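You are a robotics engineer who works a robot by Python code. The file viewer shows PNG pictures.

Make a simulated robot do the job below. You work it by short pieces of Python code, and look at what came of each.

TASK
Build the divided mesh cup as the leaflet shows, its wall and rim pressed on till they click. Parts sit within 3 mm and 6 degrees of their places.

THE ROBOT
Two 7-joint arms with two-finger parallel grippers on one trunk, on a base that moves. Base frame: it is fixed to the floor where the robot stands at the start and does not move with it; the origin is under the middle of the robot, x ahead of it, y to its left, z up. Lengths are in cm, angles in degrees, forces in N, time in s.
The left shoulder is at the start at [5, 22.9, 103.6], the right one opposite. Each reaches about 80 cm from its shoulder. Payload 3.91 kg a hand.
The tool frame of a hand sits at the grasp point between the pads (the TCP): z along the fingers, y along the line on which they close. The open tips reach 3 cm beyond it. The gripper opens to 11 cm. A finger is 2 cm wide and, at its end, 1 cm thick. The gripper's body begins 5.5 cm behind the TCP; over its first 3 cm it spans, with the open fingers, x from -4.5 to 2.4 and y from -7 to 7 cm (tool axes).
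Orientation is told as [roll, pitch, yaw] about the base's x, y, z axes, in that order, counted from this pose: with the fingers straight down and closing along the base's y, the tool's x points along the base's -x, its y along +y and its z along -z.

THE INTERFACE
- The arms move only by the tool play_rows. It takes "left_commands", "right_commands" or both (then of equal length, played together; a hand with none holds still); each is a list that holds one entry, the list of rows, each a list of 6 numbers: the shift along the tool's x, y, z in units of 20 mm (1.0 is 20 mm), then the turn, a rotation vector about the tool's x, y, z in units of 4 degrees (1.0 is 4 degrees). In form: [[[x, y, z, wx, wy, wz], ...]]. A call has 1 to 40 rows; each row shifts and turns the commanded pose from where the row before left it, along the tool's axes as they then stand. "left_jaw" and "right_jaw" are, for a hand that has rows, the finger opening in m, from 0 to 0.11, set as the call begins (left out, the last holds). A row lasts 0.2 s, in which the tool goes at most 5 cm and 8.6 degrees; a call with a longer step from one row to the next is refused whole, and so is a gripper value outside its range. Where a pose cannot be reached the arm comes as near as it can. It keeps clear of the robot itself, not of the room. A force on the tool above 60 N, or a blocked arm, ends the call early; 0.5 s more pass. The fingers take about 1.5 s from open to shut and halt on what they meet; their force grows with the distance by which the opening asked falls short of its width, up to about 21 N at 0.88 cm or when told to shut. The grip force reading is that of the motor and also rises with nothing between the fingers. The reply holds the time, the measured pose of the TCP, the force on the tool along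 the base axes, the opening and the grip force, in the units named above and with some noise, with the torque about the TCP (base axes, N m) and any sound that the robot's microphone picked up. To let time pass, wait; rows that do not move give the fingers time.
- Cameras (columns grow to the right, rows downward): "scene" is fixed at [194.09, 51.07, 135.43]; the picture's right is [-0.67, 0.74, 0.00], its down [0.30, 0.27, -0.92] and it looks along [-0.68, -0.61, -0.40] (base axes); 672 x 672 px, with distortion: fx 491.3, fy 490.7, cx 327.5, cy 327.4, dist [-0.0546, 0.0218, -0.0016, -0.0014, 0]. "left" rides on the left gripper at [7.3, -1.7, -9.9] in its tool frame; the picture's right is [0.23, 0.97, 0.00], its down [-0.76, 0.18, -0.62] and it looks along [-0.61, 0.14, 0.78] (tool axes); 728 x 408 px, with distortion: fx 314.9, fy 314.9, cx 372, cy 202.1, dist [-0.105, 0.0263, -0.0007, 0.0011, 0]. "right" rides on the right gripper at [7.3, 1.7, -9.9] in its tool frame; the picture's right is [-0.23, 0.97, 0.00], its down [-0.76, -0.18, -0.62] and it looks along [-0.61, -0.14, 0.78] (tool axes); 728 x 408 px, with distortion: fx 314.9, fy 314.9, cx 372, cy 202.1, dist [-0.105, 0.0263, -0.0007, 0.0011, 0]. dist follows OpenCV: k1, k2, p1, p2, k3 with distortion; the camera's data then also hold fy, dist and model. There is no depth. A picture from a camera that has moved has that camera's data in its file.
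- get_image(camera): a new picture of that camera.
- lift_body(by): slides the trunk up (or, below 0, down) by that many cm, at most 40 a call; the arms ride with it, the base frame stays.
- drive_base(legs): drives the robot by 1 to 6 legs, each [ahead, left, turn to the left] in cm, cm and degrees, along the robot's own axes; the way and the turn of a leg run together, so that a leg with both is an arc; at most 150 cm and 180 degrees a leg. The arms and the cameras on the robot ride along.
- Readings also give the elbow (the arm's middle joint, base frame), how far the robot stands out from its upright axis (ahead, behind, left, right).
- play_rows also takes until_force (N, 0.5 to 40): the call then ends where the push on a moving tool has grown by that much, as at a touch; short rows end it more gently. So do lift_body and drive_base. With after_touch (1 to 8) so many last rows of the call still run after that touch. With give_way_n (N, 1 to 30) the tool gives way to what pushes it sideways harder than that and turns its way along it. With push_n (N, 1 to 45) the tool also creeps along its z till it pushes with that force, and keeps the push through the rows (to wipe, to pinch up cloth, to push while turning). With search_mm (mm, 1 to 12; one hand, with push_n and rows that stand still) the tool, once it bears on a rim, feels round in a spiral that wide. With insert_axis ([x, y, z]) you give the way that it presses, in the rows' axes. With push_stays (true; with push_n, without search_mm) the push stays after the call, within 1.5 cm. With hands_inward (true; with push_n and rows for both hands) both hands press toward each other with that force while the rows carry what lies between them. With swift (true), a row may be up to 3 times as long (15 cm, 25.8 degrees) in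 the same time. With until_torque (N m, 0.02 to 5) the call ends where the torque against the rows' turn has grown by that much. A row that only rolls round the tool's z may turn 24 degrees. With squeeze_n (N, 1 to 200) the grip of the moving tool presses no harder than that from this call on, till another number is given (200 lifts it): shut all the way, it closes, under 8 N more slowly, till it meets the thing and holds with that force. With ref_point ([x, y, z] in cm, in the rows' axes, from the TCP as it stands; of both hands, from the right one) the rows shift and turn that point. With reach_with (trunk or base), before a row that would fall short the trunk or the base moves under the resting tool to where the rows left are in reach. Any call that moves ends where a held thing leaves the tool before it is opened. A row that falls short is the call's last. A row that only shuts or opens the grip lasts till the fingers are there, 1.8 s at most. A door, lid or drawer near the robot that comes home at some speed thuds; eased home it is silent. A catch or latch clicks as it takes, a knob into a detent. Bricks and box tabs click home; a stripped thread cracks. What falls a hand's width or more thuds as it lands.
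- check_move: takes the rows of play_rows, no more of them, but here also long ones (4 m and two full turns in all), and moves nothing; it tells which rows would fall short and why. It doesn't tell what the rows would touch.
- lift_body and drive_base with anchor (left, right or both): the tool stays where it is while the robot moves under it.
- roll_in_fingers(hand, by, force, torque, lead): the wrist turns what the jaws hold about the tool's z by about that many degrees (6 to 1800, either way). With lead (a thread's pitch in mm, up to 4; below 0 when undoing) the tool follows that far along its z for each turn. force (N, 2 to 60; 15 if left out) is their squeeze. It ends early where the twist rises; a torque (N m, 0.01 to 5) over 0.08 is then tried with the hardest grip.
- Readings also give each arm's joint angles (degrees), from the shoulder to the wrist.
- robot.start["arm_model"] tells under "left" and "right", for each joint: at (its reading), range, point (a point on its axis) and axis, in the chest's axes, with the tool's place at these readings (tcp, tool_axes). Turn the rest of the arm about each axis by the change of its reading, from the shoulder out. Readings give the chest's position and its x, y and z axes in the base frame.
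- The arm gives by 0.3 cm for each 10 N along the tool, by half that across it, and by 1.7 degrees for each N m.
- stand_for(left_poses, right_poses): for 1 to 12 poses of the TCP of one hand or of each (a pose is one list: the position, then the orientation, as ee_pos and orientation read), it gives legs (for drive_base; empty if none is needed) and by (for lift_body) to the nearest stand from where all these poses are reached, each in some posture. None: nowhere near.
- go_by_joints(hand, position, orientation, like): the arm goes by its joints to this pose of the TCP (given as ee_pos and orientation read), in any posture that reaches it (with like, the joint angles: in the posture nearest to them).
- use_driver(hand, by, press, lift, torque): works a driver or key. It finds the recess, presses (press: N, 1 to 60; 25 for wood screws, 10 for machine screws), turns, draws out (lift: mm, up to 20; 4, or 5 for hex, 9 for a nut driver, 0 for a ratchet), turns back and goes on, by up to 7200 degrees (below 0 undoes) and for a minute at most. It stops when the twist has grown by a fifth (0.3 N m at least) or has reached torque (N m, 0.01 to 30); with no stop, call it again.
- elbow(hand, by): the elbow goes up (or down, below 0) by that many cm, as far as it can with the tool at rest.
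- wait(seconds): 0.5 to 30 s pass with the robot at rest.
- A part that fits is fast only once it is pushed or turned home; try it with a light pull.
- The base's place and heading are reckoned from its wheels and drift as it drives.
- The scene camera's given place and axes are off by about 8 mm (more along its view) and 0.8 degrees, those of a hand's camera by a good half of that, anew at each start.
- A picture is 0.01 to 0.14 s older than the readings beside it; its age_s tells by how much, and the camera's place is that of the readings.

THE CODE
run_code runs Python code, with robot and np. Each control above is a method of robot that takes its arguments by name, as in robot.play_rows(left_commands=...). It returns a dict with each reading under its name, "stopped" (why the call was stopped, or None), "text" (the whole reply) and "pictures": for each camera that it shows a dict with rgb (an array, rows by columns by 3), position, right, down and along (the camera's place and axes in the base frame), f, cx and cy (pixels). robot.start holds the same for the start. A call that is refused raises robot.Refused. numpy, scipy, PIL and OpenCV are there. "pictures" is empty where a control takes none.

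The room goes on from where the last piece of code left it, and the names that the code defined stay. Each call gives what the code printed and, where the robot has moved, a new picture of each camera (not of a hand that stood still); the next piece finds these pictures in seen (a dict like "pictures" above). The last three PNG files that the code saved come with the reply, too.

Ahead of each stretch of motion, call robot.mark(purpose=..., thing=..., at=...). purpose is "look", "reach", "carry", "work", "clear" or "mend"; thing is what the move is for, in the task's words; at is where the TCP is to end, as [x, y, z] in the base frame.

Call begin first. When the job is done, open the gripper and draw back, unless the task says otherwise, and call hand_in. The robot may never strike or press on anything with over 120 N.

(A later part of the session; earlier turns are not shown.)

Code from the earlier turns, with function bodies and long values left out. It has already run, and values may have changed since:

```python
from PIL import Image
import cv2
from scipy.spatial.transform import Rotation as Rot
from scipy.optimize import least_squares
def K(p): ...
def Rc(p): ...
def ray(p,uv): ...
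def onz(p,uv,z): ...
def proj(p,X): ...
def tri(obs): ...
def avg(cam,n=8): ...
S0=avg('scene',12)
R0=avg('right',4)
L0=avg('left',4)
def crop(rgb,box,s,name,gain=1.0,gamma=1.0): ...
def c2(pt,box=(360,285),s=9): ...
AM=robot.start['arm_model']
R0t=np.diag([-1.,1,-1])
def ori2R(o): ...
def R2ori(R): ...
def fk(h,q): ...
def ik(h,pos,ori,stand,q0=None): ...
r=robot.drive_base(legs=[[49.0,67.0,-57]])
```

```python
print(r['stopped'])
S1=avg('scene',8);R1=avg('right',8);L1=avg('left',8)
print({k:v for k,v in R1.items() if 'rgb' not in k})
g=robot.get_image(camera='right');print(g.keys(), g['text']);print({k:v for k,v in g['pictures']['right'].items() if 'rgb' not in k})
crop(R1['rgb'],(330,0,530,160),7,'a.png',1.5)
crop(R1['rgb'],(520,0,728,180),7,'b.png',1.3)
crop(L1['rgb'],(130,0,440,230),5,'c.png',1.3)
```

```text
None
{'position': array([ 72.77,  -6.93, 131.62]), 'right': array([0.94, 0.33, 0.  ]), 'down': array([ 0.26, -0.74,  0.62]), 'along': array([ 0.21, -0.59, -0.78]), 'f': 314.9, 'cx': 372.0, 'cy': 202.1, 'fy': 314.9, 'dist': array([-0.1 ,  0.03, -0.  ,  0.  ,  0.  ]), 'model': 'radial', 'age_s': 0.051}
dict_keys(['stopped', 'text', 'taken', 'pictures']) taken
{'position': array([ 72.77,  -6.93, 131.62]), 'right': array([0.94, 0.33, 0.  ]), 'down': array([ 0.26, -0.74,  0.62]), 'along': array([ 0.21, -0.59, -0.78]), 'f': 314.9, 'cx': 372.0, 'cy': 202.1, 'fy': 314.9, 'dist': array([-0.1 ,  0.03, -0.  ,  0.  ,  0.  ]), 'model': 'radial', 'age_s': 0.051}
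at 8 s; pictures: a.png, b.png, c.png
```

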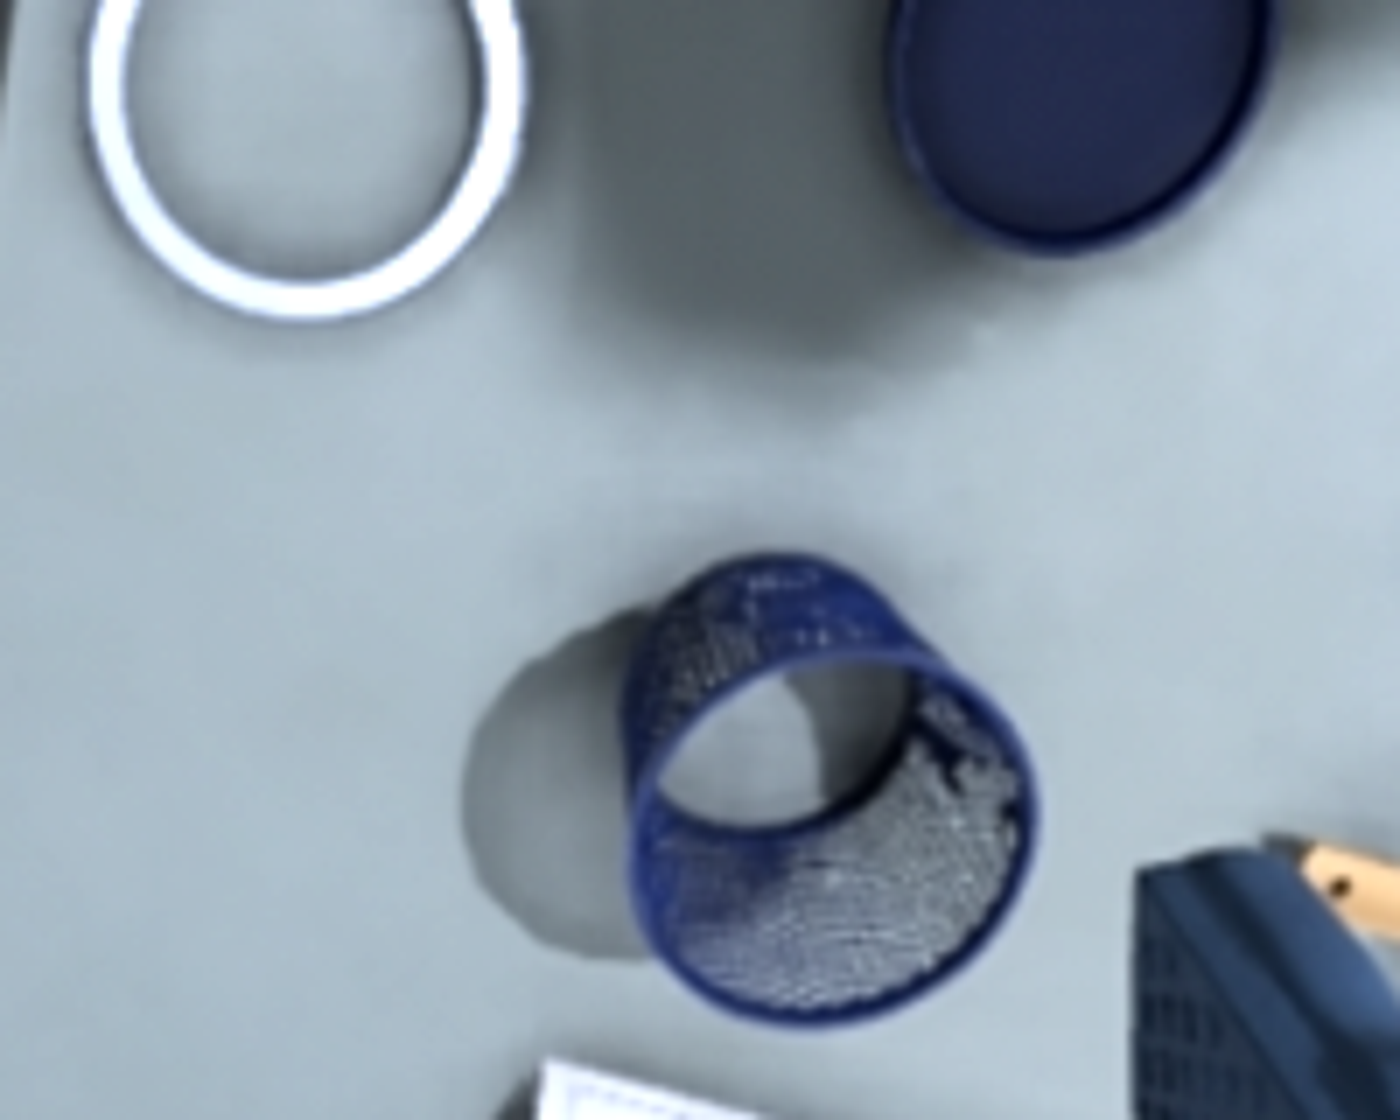

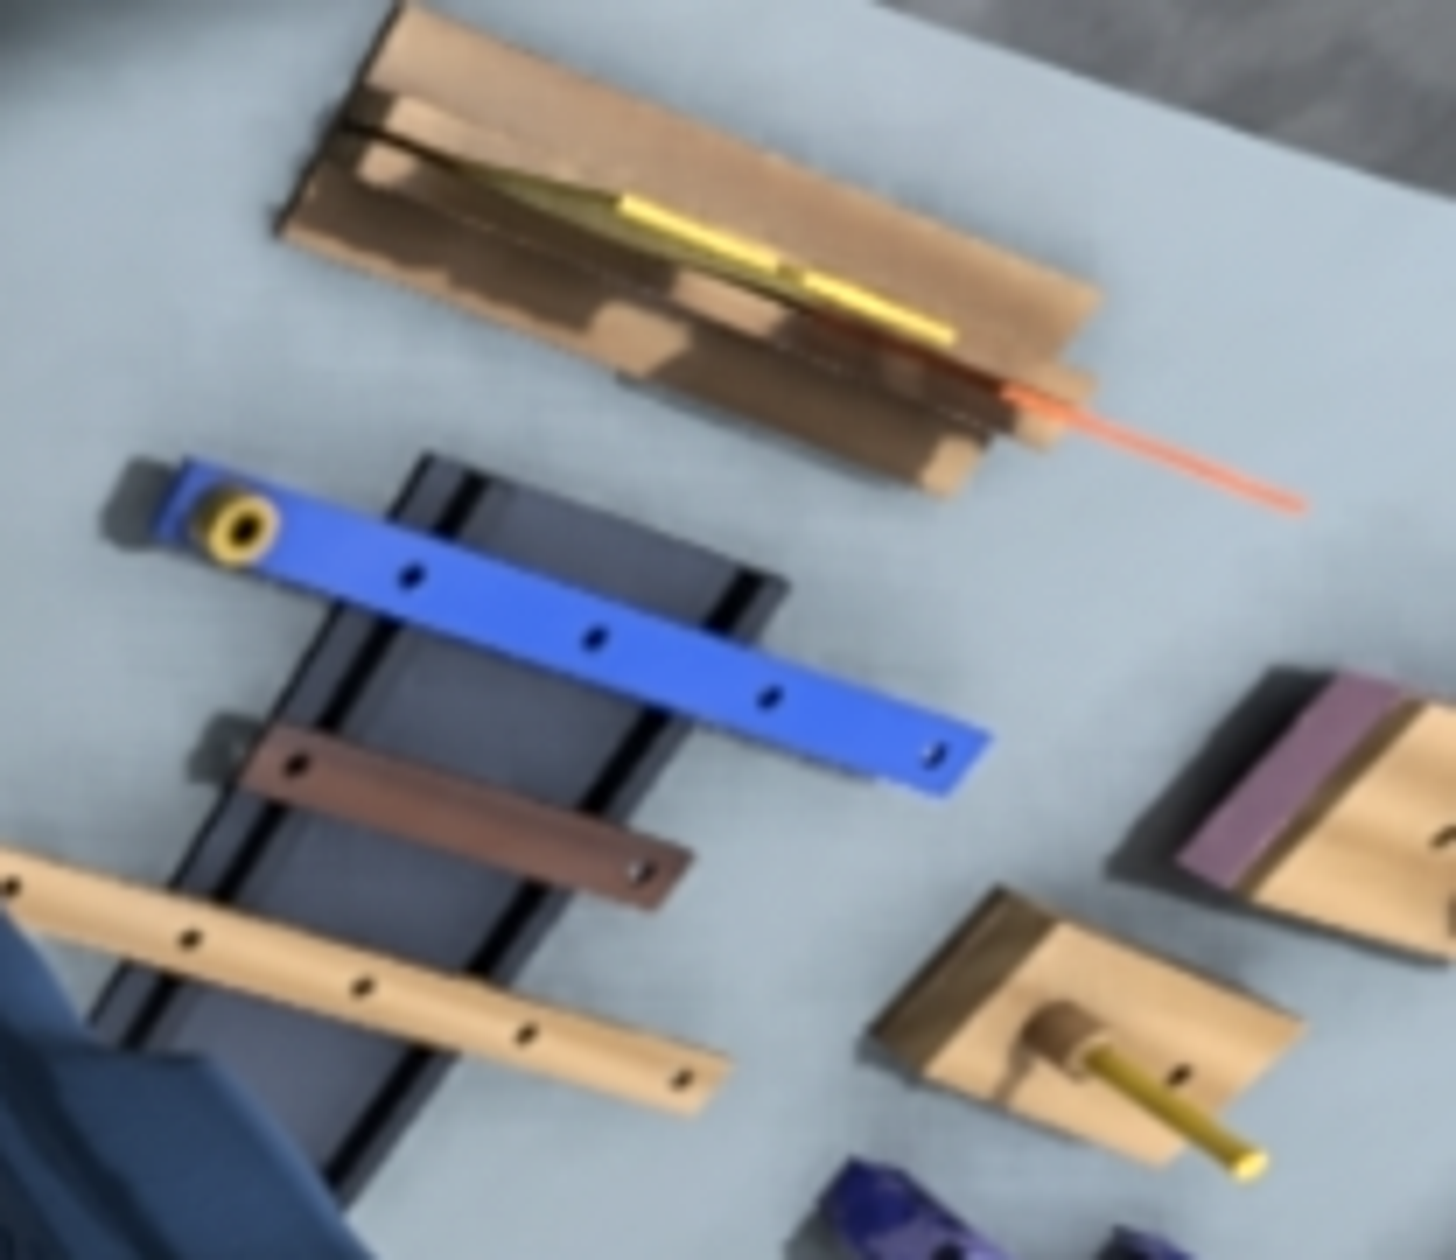

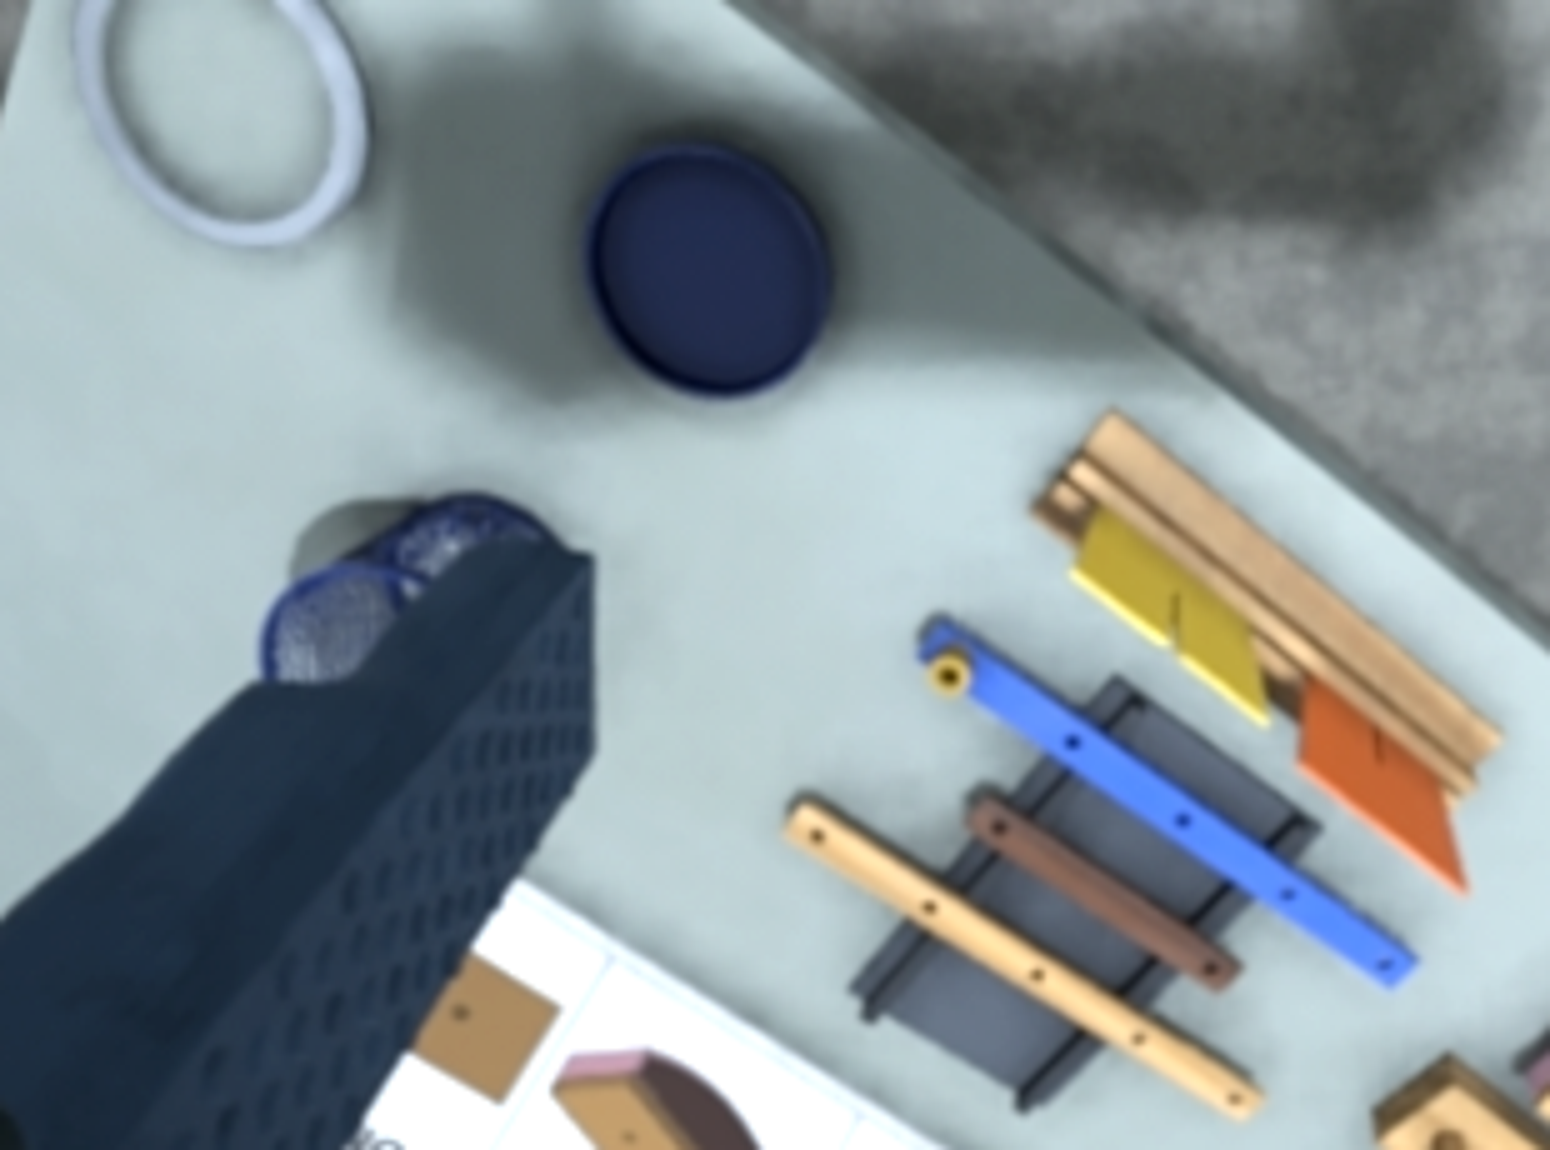

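```python
Rb_=lambda pt:c2(pt,(520,0),7); Ra_=lambda pt:c2(pt,(330,0),7); Lc_=lambda pt:c2(pt,(130,0),5); Sb_=lambda pt:c2(pt,(280,280),6)
LM={ # name: R1, L1, S
'b0':((243,530),(949,676),(678,421)),'b1':((411,576),(1073,742),(609,500)),'b2':((595,638),(1183,820),(537,556)),'b3':((769,697),(1287,894),(459,617)),'b4':((934,754),(1384,964),(375,681)),
'c0':((295,765),(999,827),(507,467)),'c1':((641,871),(1211,968),(347,580)),
'w0':((10,886),(817,836),(471,388)),'w1':((190,939),(930,907),(399,436)),'w2':((362,987),(1037,974),(323,488)),'w3':((526,1033),(1138,1038),(241,543)),'w4':((682,1078),(1234,1098),(155,603)),
'y0':((621,203),(1072,574),(874,341)),'y1':((953,337),(1268,722),(776,409)),'o0':((1005,388),(1299,765),(738,430)),'o1':((1305,508),(1467,892),(625,513)),
'r0':((408,2),(1115,410),(920,551)),'r1':((1104,295),(1503,738),(670,777))}
for k,(a,b,c) in LM.items():
    print(k,tri([(R1,Rb_(a)),(L1,Lc_(b))]),tri([(R1,Rb_(a)),(L1,Lc_(b)),(S1,Sb_(c))])[0])
print('leaf',tri([(R1,Ra_((546,1059))),(L1,Lc_((517,879)))]))
def fitc(P):
    A=np.c_[2*P[:,:2],np.ones(len(P))];s=np.linalg.lstsq(A,(P[:,:2]**2).sum(1),rcond=None)[0]
    rr=np.sqrt(s[2]+s[0]**2+s[1]**2);return np.r_[s[:2],rr,np.std(np.linalg.norm(P[:,:2]-s[:2],axis=1))]
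for z in (86,87,88): print('walltop',z,fitc(onz(R1,[Ra_(p) for p in [(630,860),(680,715),(860,648),(990,700),(1040,810),(980,950),(810,1030),(680,980)]],z)))
print('wallbot',fitc(onz(R1,[Ra_(p) for p in [(620,715),(670,605),(780,550),(870,595)]],78)))
print('base',fitc(onz(L1,[Lc_(p) for p in [(587,250),(690,143),(833,285),(725,398)]],79)),fitc(onz(R1,[Ra_(p) for p in [(890,80),(940,205),(1060,256),(1200,190),(1275,20)]],79)))
print('ring',fitc(onz(R1,[Ra_(p) for p in [(90,80),(150,245),(305,322),(470,240),(525,90)]],79)),fitc(onz(R1,[Ra_(p) for p in [(126,80),(305,282),(485,90)]],79)))
```

```text
b0 (array([105.13, -10.53,  81.03]), [array([-0.2, -0.8]), array([-0. ,  0.7])]) [104.15  -9.61  82.7 ]
b1 (array([110.87, -10.01,  79.4 ]), [array([-0.2, -0.7]), array([-0. ,  0.6])]) [109.56  -9.03  81.4 ]
b2 (array([116.57,  -9.49,  79.27]), [array([-0.2, -0.6]), array([-0. ,  0.5])]) [114.97  -8.48  81.36]
b3 (array([122.38,  -8.98,  79.07]), [array([-0.1, -0.3]), array([-0. ,  0.3])]) [120.42  -7.94  81.3 ]
b4 (array([128.24,  -8.49,  78.86]), [array([-0. , -0.1]), array([-0. ,  0.1])]) [125.85  -7.4   81.29]
c0 (array([111.35, -15.08,  79.4 ]), [array([-0.1, -0.3]), array([-0. ,  0.3])]) [109.95 -13.86  81.45]
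c1 (array([122.91, -14.08,  78.99]), [array([0. , 0.1]), array([-0., -0.])]) [120.91 -12.84  81.24]
w0 (array([106.09, -20.52,  79.79]), [array([0.1, 0.2]), array([-0. , -0.1])]) [105.1  -19.35  81.47]
w1 (array([111.81, -20.12,  79.53]), [array([0. , 0.1]), array([-0., -0.])]) [110.51 -18.86  81.39]
w2 (array([117.52, -19.64,  79.34]), [array([0.1, 0.1]), array([-0. , -0.1])]) [115.93 -18.31  81.31]
w3 (array([123.28, -19.14,  79.2 ]), [array([0.1, 0.3]), array([-0. , -0.2])]) [121.37 -17.77  81.27]
w4 (array([129.15, -18.65,  78.98]), [array([0.1, 0.4]), array([-0. , -0.3])]) [126.81 -17.19  81.24]
y0 (array([104.34,  -2.16,  86.92]), [array([-0.4, -1.7]), array([-0. ,  1.5])]) [103.4   -1.47  88.42]
y1 (array([112.83,  -1.44,  86.63]), [array([-0.5, -1.7]), array([-0.1,  1.5])]) [111.31  -0.72  88.62]
o0 (array([114.79,  -1.79,  86.59]), [array([-0.4, -1.3]), array([-0.1,  1.1])]) [113.27  -1.06  88.44]
o1 (array([123.37,  -1.08,  86.32]), [array([-0.5, -1.6]), array([-0.1,  1.3])]) [121.2   -0.33  88.52]
r0 (array([103.36,   0.21,  77.71]), [array([-0.5, -2. ]), array([-0. ,  1.7])]) [102.41   0.83  79.62]
r1 (array([124.08,   1.79,  77.14]), [array([-0.4, -1.5]), array([-0.1,  1.3])]) [121.98   2.47  79.58]
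leaf (array([ 96.83, -42.37,  63.65]), [array([ 8.1, 11.5]), array([ -3.8, -12.7])])
walltop 86 [ 90.63 -22.06   4.56   0.08]
walltop 87 [ 90.24 -21.73   4.46   0.08]
walltop 88 [ 89.85 -21.4    4.36   0.08]
wallbot [ 90.28 -21.69   3.53   0.09]
base [89.91 -5.61  4.2   0.01] [90.14 -6.2   4.08  0.02]
ring [ 75.04 -12.62   4.6    0.02] [ 74.99 -12.62   3.8    0.  ]
at 8 s; pictures: none, as the robot has not moved
```

```python
from scipy.spatial.transform import Slerp
from scipy.interpolate import PchipInterpolator
last=r
def cur(h): return np.array(last[h+'_ee_pos'],float),ori2R(last[h+'_orientation'])
CMD={h:cur(h) for h in('left','right')}
def prof(n):
    if n<=2: return np.arange(1,n+1)/n
    k=min(3,n//2); v=np.ones(n)
    for i in range(k): v[i]=v[-1-i]=(i+1)/(k+1)
    return np.cumsum(v)/v.sum()
def path(h,wps,n=None,vmax=3.5,wmax=7.5,start=None):
    P0,Q0=CMD[h] if start is None else start
    Ps=[P0]+[np.array(w[0],float) for w in wps]
    Qs=[Q0]+[(w[1] if np.shape(w[1])==(3,3) else ori2R(w[1])) for w in wps]
    T=[0]
    for i in range(1,len(Ps)):
        T.append(T[-1]+max(np.linalg.norm(Ps[i]-Ps[i-1])/vmax,np.degrees(Rot.from_matrix(Qs[i]@Qs[i-1].T).magnitude())/wmax,1e-3))
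    T=np.array(T)
    if n is None:
        n=1
        while np.diff(np.r_[0,prof(n)]).max()*T[-1]>1.0: n+=1
    f=PchipInterpolator(T,np.array(Ps));sl=Slerp(T,Rot.from_matrix(np.array(Qs)))
    rows=[];P,Q=P0,Q0
    for s in np.minimum(prof(n)*T[-1],T[-1]):
        Pn=f(s);Qn=sl(s).as_matrix()
        rows.append([float(x) for x in np.r_[Q.T@(Pn-P)/2,np.degrees(Rot.from_matrix(Q.T@Qn).as_rotvec())/4]]);P,Q=Pn,Qn
    return rows,(P,Q)
def show(r,hs=('left','right')):
    print('t',r.get('time'),'stopped',r['stopped'])
    for h in hs: print(h,r[h+'_ee_pos'],r[h+'_orientation'],'F',r[h+'_force'],'T',r[h+'_wrist_torque'],'gap',r[h+'_finger_gap'],r[h+'_gripper_force'],r[h+'_joint angles'])
    for l in r['text'].split('\n'):
        if not l.startswith(('time','left_ee','left_or','left_force:','left_wr','left_fi','left_gr','left_jo','left_el','right_ee','right_or','right_force:','right_wr','right_fi','right_gr','right_jo','right_el','trunk tr','robot x','stands','chest axes')): print('  ',l)
def move(left=None,right=None,vmax=3.5,wmax=7.5,hold=0,check=False,**kw):
    global last
    W={h:w for h,w in(('left',left),('right',right)) if w is not None}
    n=max(len(path(h,w,None,vmax,wmax)[0]) for h,w in W.items())
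    a={};E={}
    for h,w in W.items():
        rows,E[h]=path(h,w,n,vmax,wmax);a[h+'_commands']=[rows+[[0.]*6]*hold]
    if check: print(n,robot.check_move(**a)['text']);return
    last=robot.play_rows(**a,**kw)
    for h in W:
        CMD[h]=E[h] if (last['stopped'] is None and not any(k in kw for k in('push_n','give_way_n'))) else cur(h)
        print(h,'cmd-meas',CMD[h][0]-cur(h)[0])
    show(last,W.keys());return last
V={}
def snap(name,cam,n=6):
    q=avg(cam,n);q['cam']=cam
    if cam!='scene': q['P'],q['Q']=cur(cam);q['gap']=last[cam+'_finger_gap']
    V[name]=q;return q
for nm,q,c in(('R1',R1,'right'),('L1',L1,'left')): q['cam']=c;q['P'],q['Q']=cur(c);q['gap']=11.;V[nm]=q
S1['cam']='scene';V['S1']=S1
Lw=[((112,-1.2,108),(0,0,-175))];Rw=[((86,-15.5,106),(0,0,-80))]
move(Lw,Rw,check=True)
```

```text
19 every row is in reach
at 8 s; pictures: scene
```

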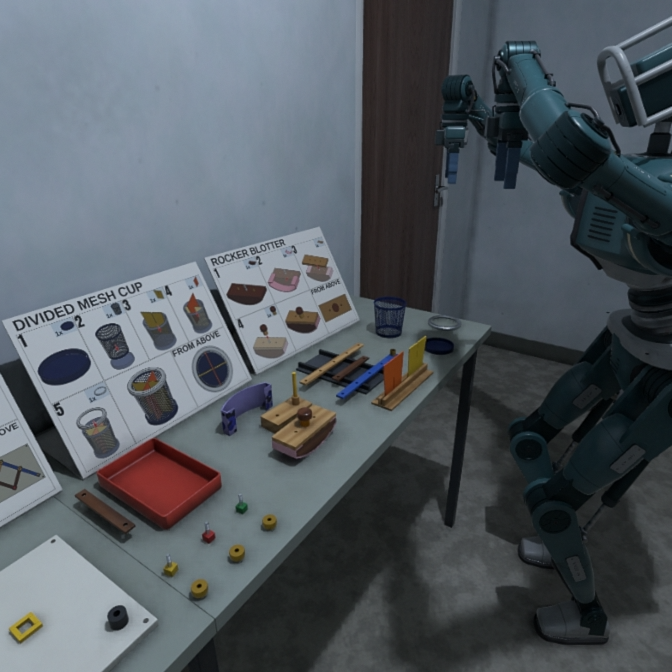

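```python
robot.mark(purpose='reach',thing='mesh wall',at=[85,-11,107])
move([((112,-1.2,108),(0,0,-175))],[((85,-11,107),(0,0,-72))])
L2=snap('L2','left');R2=snap('R2','right');S2=snap('S2','scene')
crop(R2['rgb'],(0,0,728,300),2.5,'a.png',1.3)
crop(L2['rgb'],(0,0,728,300),2.5,'b.png',1.3)
```

```text
left cmd-meas [-0.05  0.02 -0.01]
right cmd-meas [ 0.02 -0.04 -0.01]
t 12.7 stopped None
left [112.05, -1.22, 108.01] [-0.3, 0.1, -175.1] F [1.4, -0.3, 0.4] T [-0.03, 0.0, -0.01] gap 11.01 0.0 [99.0, 31.6, -86.4, 84.9, 97.0, -99.3, -63.5]
right [84.98, -10.96, 107.01] [-0.2, -0.1, -71.9] F [-0.7, -0.4, 0.6] T [0.01, 0.01, 0.03] gap 10.99 0.0 [106.9, 36.1, -96.5, 101.5, -76.1, 90.9, -101.0]
   left joints allow a turn about the tool's z of: [100.0, -240.0]
   right joints allow a turn about the tool's z of: [290.0, -70.0]
   chest position: [72.2, 33.94, 117.68]
at 13 s; pictures: scene, right, left, a.png, b.png
```

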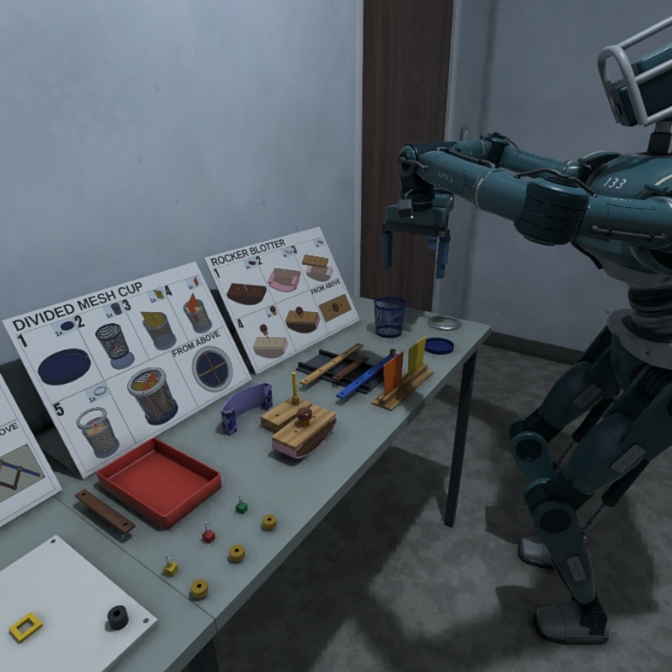

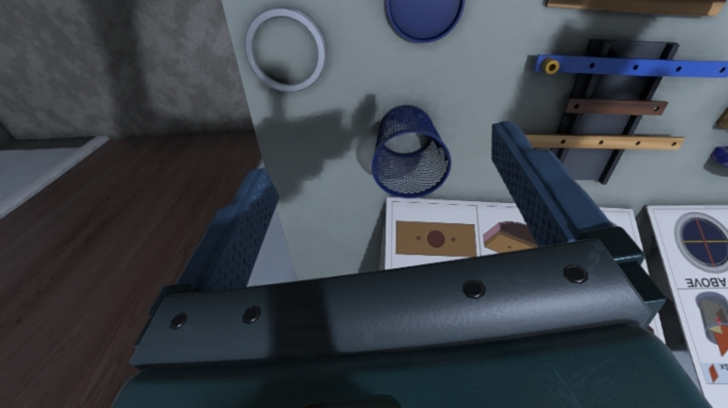

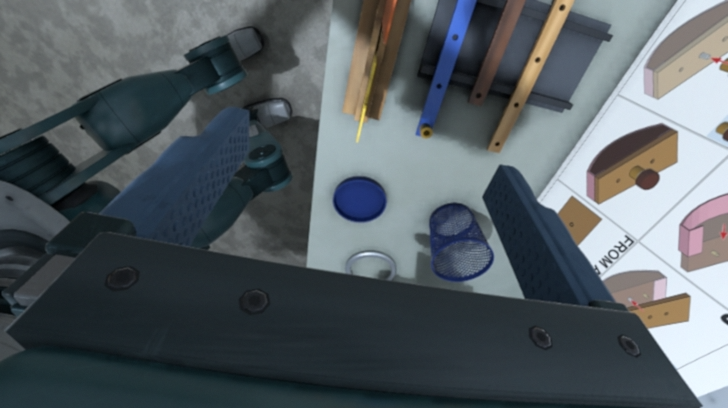

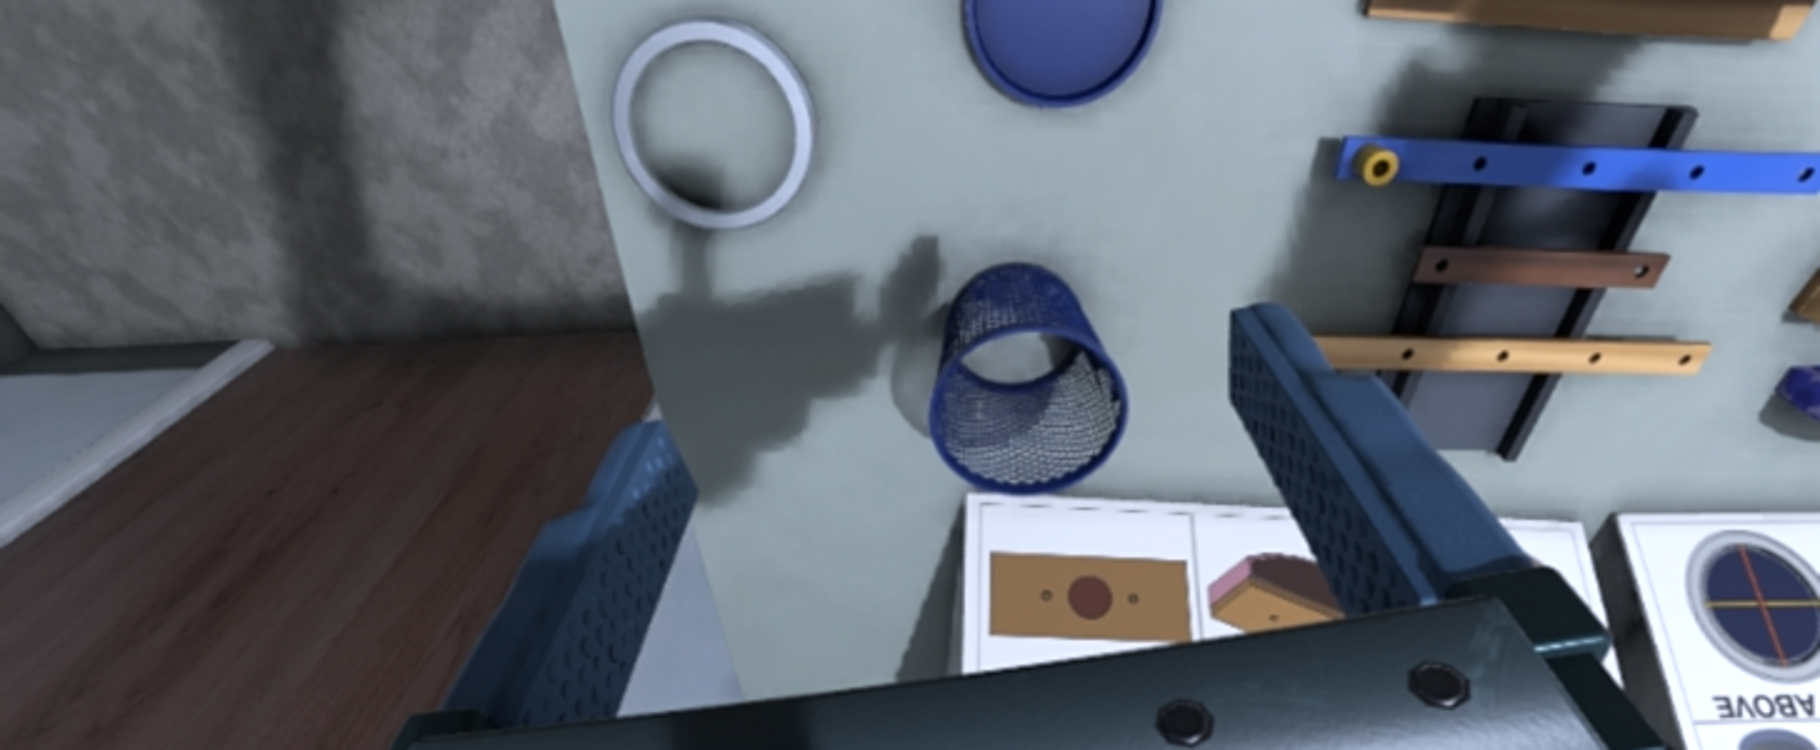

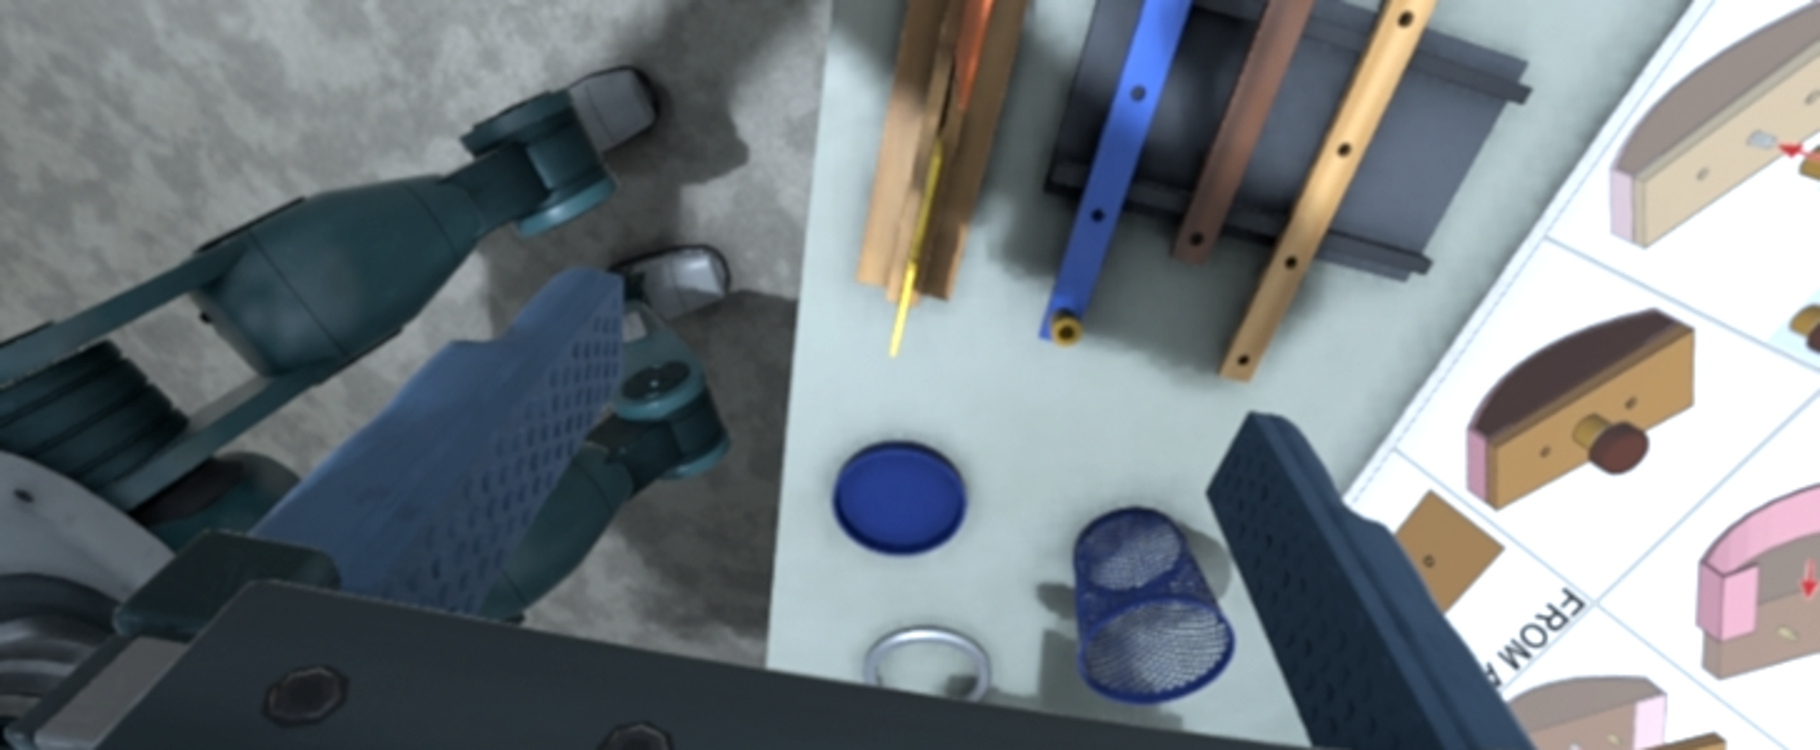

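```python
np.set_printoptions(precision=3,suppress=True,linewidth=170)
for n in('R1','R2','L1','L2'):
    q=V[n];print(n,q['Q'].T@(q['position']-q['P']),(Rc(q)@q['Q']).ravel().round(4).tolist())
OB={} # (view,name)->uv
def blob(q,uv,rad=2.6):
    g=q['rgbf'].max(2);g=cv2.resize(g,None,fx=4,fy=4,interpolation=cv2.INTER_CUBIC)
    c=(np.array(uv)+.5)*4-.5
    for it in range(5):
        x0,y0=int(c[0]),int(c[1]);R_=int(rad*4)+2
        ys,xs=np.mgrid[max(0,y0-R_):min(g.shape[0],y0+R_+1),max(0,x0-R_):min(g.shape[1],x0+R_+1)]
        d=np.hypot(xs-c[0],ys-c[1]);v=g[ys,xs];bg=np.median(v[(d>rad*4-2)&(d<rad*4+2)]);lo=v[d<rad*2].min()
        w=np.clip((bg+lo)/2-v,0,None)*(d<rad*4)
        if w.sum()<=0: return np.array(uv)
        c=np.array([(w*xs).sum(),(w*ys).sum()])/w.sum()
    o=(c+.5)/4-.5
    return o if np.linalg.norm(o-uv)<1.0 else np.array(uv)
for k,(a,b,c) in LM.items():
    OB['R1',k]=np.array(Rb_(a));OB['L1',k]=np.array(Lc_(b));OB['S1',k]=np.array(Sb_(c))
f25=lambda pt:np.array(c2(pt,(0,0),2.5))
for k,pt in dict(b0=(1380,167),b1=(1480,163),b2=(1589,168),b3=(1696,171),b4=(1806,174),c0=(1441,265),c1=(1641,270),w1=(1408,354),w2=(1502,356),w3=(1594,357),w4=(1686,359),la=(1046,595),lb=(1133,599),lc=(968,493),ld=(991,552),le=(1187,562)).items(): OB['R2',k]=f25(pt)
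for k,pt in dict(b0=(1066,331),b1=(1097,215),b2=(1138,93),c0=(1196,239),w0=(1243,359),w1=(1290,262),w2=(1344,149),w3=(1405,19),y0=(893,355),y1=(939,143),r0=(858,280),lb=(1429,561),le=(1430,491)).items(): OB['L2',k]=f25(pt)
OB['R1','lc']=np.array(Ra_((546,1059)));OB['L1','lb']=np.array(Lc_((461,1013)));OB['R1','la']=blob(R1,(428,185.5),2);OB['R1','lb']=blob(R1,(453.5,193),2)
for (v,k) in list(OB):
    if v!='S1' and k[0] in 'bcw' and k not in('c1','b4'): OB[v,k]=blob(V[v],OB[v,k],2.6 if v[1]=='1' else 3.5)
CAL={'left':np.zeros(6),'right':np.zeros(6),'scene':np.zeros(6)};DV={}
def corr(q,c=None,dv=None):
    c=CAL[q['cam']] if c is None else c
    R=Rc(q);U,_,Vt=np.linalg.svd(R);R=U@Vt;pos=np.array(q['position'])+R.T@c[:3];R=Rot.from_rotvec(np.radians(c[3:])).as_matrix()@R
    if dv is not None:
        D=Rot.from_rotvec(np.radians(dv[3:])).as_matrix();pos=q['P']+dv[:3]+D@(pos-q['P']);R=R@D.T
    o=dict(q);o.update(position=pos,right=R[0],down=R[1],along=R[2]);return o
def C(n): return corr(V[n],None,DV.get(n))
CIR={};CO={}  # circles name->(x,y,z,r); (view,name)->uv array
PT={}
EXTRA=[]
def ba(verbose=True):
    views=sorted({v for v,_ in list(OB)+list(CO)});hv=[v for v in views if V[v]['cam']!='scene']
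    names=sorted({k for _,k in OB if sum(1 for _,kk in OB if kk==k)>=2})
    for k in names:
        if k not in PT: PT[k]=tri([(C(v),uv) for (v,kk),uv in OB.items() if kk==k])[0]
    cn=sorted({k for _,k in CO})
    x0=np.r_[CAL['left'],CAL['right'],CAL['scene'],np.concatenate([DV.get(v,np.zeros(6)) for v in hv]),np.concatenate([PT[k] for k in names]),np.concatenate([CIR[k] for k in cn]+[[]])]
    def un(x):
        cal={'left':x[:6],'right':x[6:12],'scene':x[12:18]};i=18
        dv={v:x[i+6*j:i+6*j+6] for j,v in enumerate(hv)};i+=6*len(hv)
        pt={k:x[i+3*j:i+3*j+3] for j,k in enumerate(names)};i+=3*len(names)
        ci={k:x[i+4*j:i+4*j+4] for j,k in enumerate(cn)};return cal,dv,pt,ci
    def f(x,rep=False):
        cal,dv,pt,ci=un(x);res=[]
        for h in('left','right'): res+=[cal[h][:3]/.4,cal[h][3:]/.5]
        res+=[cal['scene'][:3]/2.5,cal['scene'][3:]/1.5]
        for v in hv: res+=[dv[v][:3]/.04,dv[v][3:]/.08]
        for v in views:
            q=corr(V[v],cal[V[v]['cam']],dv.get(v));ks=[k for k in names if (v,k) in OB]
            if ks:
                e=proj(q,[pt[k] for k in ks])-np.array([OB[v,k] for k in ks]);sg=np.array([.25 if k[0] in 'bcw' else .5 for k in ks])
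                res.append((e/sg[:,None]).ravel())
                if rep: print(v,'rms',np.sqrt((e**2).mean()).round(2),[(k,ee.round(1).tolist()) for k,ee in zip(ks,e) if np.abs(ee).max()>.8])
            for k in cn:
                if (v,k) in CO:
                    X=onz(q,CO[v,k],ci[k][2]);e=np.linalg.norm(X[:,:2]-ci[k][:2],axis=1)-ci[k][3];px=np.linalg.norm(X-q['position'],axis=1)/q['f']
                    res.append(e/px/.35*min(1,np.sqrt(8/len(e))))
                    if rep: print('  ',v,k,len(e),'mean/rms px',(e/px).mean().round(2),np.sqrt(((e/px)**2).mean()).round(2))
        for ex in EXTRA: res.append(ex(cal,dv,pt,ci))
        return np.concatenate(res)
    s=least_squares(f,x0,loss='soft_l1',f_scale=2.0)
    cal,dv,pt,ci=un(s.x);CAL.update(cal);DV.update(dv);PT.update(pt);CIR.update(ci)
    sd=un(np.sqrt(np.diag(np.linalg.pinv(s.jac.T@s.jac))))
    if verbose:
        f(s.x,True)
        for h in cal: print(h,cal[h],'sd',sd[0][h])
        for k in cn: print(k,ci[k],'sd',sd[3][k])
    return sd
def level(cal,dv,pt,ci):
    z=np.array([pt[k][2] for k in('b1','b2','b3','b4','c0','c1','w0','w1','w2','w3','w4')]);return (z-z.mean())/.04
EXTRA=[level]
sd=ba()
for k in PT: print(k,PT[k],sd[2][k])
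```

```text
R1 [ 7.353  1.646 -9.74 ] [-0.2283, 0.9736, -0.0013, -0.7612, -0.1794, -0.6232, -0.607, -0.1412, 0.7821]
R2 [ 7.374  1.687 -9.829] [-0.2254, 0.9743, 0.0001, -0.762, -0.1764, -0.6231, -0.607, -0.1406, 0.7822]
L1 [ 7.421 -1.792 -9.951] [0.2267, 0.974, -0.0033, -0.7608, 0.1749, -0.625, -0.6083, 0.1441, 0.7805]
L2 [ 7.263 -1.8   -9.968] [0.2266, 0.974, -0.001, -0.7623, 0.1767, -0.6226, -0.6062, 0.1418, 0.7824]
L1 rms 0.28 [('y1', [1.3, 0.3])]
L2 rms 0.29 [('y1', [0.0, 1.2])]
R1 rms 0.12 []
R2 rms 0.09 []
S1 rms 0.47 [('y1', [-0.8, 2.4])]
left [-0.037  0.168  0.761 -0.543  0.368  0.264] sd [0.141 0.257 0.319 0.15  0.215 0.249]
right [-0.272 -0.171 -0.77   0.372 -0.125  0.673] sd [0.144 0.258 0.316 0.173 0.208 0.248]
scene [-1.056  0.046  0.067  0.191  0.256 -0.679] sd [0.646 0.579 0.657 0.225 0.321 0.224]
b0 [104.498 -10.148  81.799] [0.082 0.083 0.418]
b1 [109.945  -9.545  80.444] [0.09  0.089 0.424]
b2 [115.401  -8.964  80.454] [0.105 0.101 0.425]
b3 [120.913  -8.374  80.44 ] [0.127 0.119 0.426]
b4 [126.358  -7.779  80.45 ] [0.15  0.14  0.427]
c0 [110.459 -14.49   80.454] [0.108 0.107 0.425]
c1 [121.389 -13.294  80.401] [0.142 0.132 0.427]
la [ 93.876 -35.736  84.115] [0.247 0.306 0.512]
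lb [ 99.191 -35.504  84.139] [0.196 0.215 0.427]
lc [ 88.936 -32.895  78.45 ] [0.229 0.298 0.56 ]
le [102.547 -33.939  82.198] [0.192 0.233 0.444]
o0 [113.652  -1.388  87.636] [0.11  0.096 0.416]
o1 [121.642  -0.63   87.752] [0.141 0.125 0.417]
r0 [102.571   0.33   78.594] [0.078 0.074 0.429]
r1 [122.344   2.104  78.678] [0.145 0.126 0.44 ]
w0 [105.534 -20.081  80.438] [0.123 0.124 0.425]
w1 [111.008 -19.505  80.437] [0.129 0.128 0.426]
w2 [116.483 -18.891  80.447] [0.141 0.136 0.427]
w3 [121.951 -18.292  80.454] [0.158 0.149 0.429]
w4 [127.442 -17.684  80.448] [0.18  0.166 0.429]
y0 [103.6    -1.846  87.664] [0.073 0.071 0.406]
y1 [112.038  -1.035  87.387] [0.103 0.088 0.419]
at 13 s; pictures: none, as the robot has not moved
```

```python
from scipy.ndimage import map_coordinates,gaussian_filter1d
del OB['L2','y1']
def circ(c,n=72,a=None):
    a=np.linspace(0,2*np.pi,n,endpoint=False) if a is None else a
    return np.c_[c[0]+c[3]*np.cos(a),c[1]+c[3]*np.sin(a),np.full(len(a),c[2])]
def edges(q,c,sign,w=2.5,arc=(-180,180),n=48,chan=(1/3,1/3,1/3),thr=3):
    # arc counted from the direction pointing away from the camera; sign +1: brighter outward
    a0=np.arctan2(c[1]-q['position'][1],c[0]-q['position'][0]);a=a0+np.radians(np.linspace(arc[0],arc[1],n))
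    u=proj(q,circ(c,a=a));t=proj(q,circ(c,a=a+.01))-u;nn=np.c_[t[:,1],-t[:,0]];nn/=np.linalg.norm(nn,axis=1)[:,None]
    o=proj(q,circ(np.array(c)+[0,0,0,.05],a=a))-u;nn*=np.sign((nn*o).sum(1))[:,None]
    return scan(q,u,nn,sign,w,chan,thr)
def scan(q,u,nn,sign,w,chan,thr):
    g=q['rgbf']@np.array(chan);s=np.arange(-w-1,w+1.001,.1);out=[]
    for ui,ni in zip(u,nn):
        P=ui+s[:,None]*ni
        if P.min()<1 or P[:,0].max()>g.shape[1]-2 or P[:,1].max()>g.shape[0]-2: continue
        x0,y0=np.maximum(P.min(0).astype(int)-5,0);sub=g[y0:int(P[:,1].max())+6,x0:int(P[:,0].max())+6]
        v=map_coordinates(sub,[P[:,1]-y0,P[:,0]-x0],order=3,mode='nearest');d=sign*gaussian_filter1d(v,3,order=1)*10
        j=10+np.argmax(d[10:-10])
        if d[j]>thr and 10<j<len(s)-11: out.append(P[j])
    return np.array(out).reshape(-1,2)
def ov(q,box,s,curves=(),pts=(),gain=1.4,gamma=1.0):
    a=np.clip(255*(q['rgbf']*gain/255)**gamma,0,255).astype(np.uint8)
    im=np.array(Image.fromarray(a).crop(box).resize((int((box[2]-box[0])*s),int((box[3]-box[1])*s)),Image.BICUBIC))
    T=lambda u:((np.array(u).reshape(-1,2)+.5-box[:2])*s-.5)
    cols=[(255,0,0),(0,255,0),(255,0,255),(0,255,255),(255,160,0)]
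    for i,X in enumerate(curves):
        for p in T(proj(q,X)):
            if np.all(np.abs(p)<1e4): cv2.circle(im,(int(round(p[0])),int(round(p[1]))),1,cols[i%5],-1)
    for u in pts:
        for p in T(u): cv2.circle(im,(int(round(p[0])),int(round(p[1]))),2,(255,255,0),-1)
    return im
def around(q,X,hw,size=600,**k):
    u=proj(q,X)[0].round().astype(int);return ov(q,(u[0]-hw,u[1]-hw,u[0]+hw,u[1]+hw),size/(2*hw),**k)
def sheet(ims,name,cols=2):
    h=max(i.shape[0] for i in ims);w=max(i.shape[1] for i in ims);rws=-(-len(ims)//cols);A=np.zeros((h*rws,w*cols,3),np.uint8)
    for j,i in enumerate(ims): A[j//cols*h:j//cols*h+i.shape[0],j%cols*w:j%cols*w+i.shape[1]]=i
    Image.fromarray(A).save(name)
wt=fitc(onz(C('R1'),[Ra_(p) for p in [(630,860),(680,715),(860,648),(990,700),(1040,810),(980,950),(810,1030),(680,980)]],88))
bt=fitc(onz(C('L1'),[Lc_(p) for p in [(587,250),(690,143),(833,285),(725,398)]],79.4))
rt=fitc(onz(C('R1'),[Ra_(p) for p in [(90,80),(150,245),(305,322),(470,240),(525,90)]],79.3))
CIR.update(wt=np.r_[wt[:2],88,wt[2]],bt=np.r_[bt[:2],79.4,bt[2]],ro=np.r_[rt[:2],79.3,rt[2]],wb=np.r_[wt[:2],78.3,3.6],ri=np.r_[rt[:2],79.3,3.8]);print(CIR)
vs=['R1','R2','L1','L2']
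sheet([around(C(v),CIR['wt'][:3]-[0,0,4],55,curves=[circ(CIR['wt']),circ(CIR['wb'])]) for v in vs],'a.png')
sheet([around(C(v),CIR['bt'][:3],45,curves=[circ(CIR['bt'])],gain=2) for v in vs],'b.png')
sheet([around(C(v),CIR['ro'][:3],50,curves=[circ(CIR['ro']),circ(CIR['ri'])]) for v in vs],'c.png')
```

```text
{'wt': array([ 89.617, -21.252,  88.   ,   4.417]), 'bt': array([89.67 , -5.679, 79.4  ,  4.136]), 'ro': array([ 74.474, -12.566,  79.3  ,   4.616]), 'wb': array([ 89.617, -21.252,  78.3  ,   3.6  ]), 'ri': array([ 74.474, -12.566,  79.3  ,   3.8  ])}
at 13 s; pictures: a.png, b.png, c.png
```

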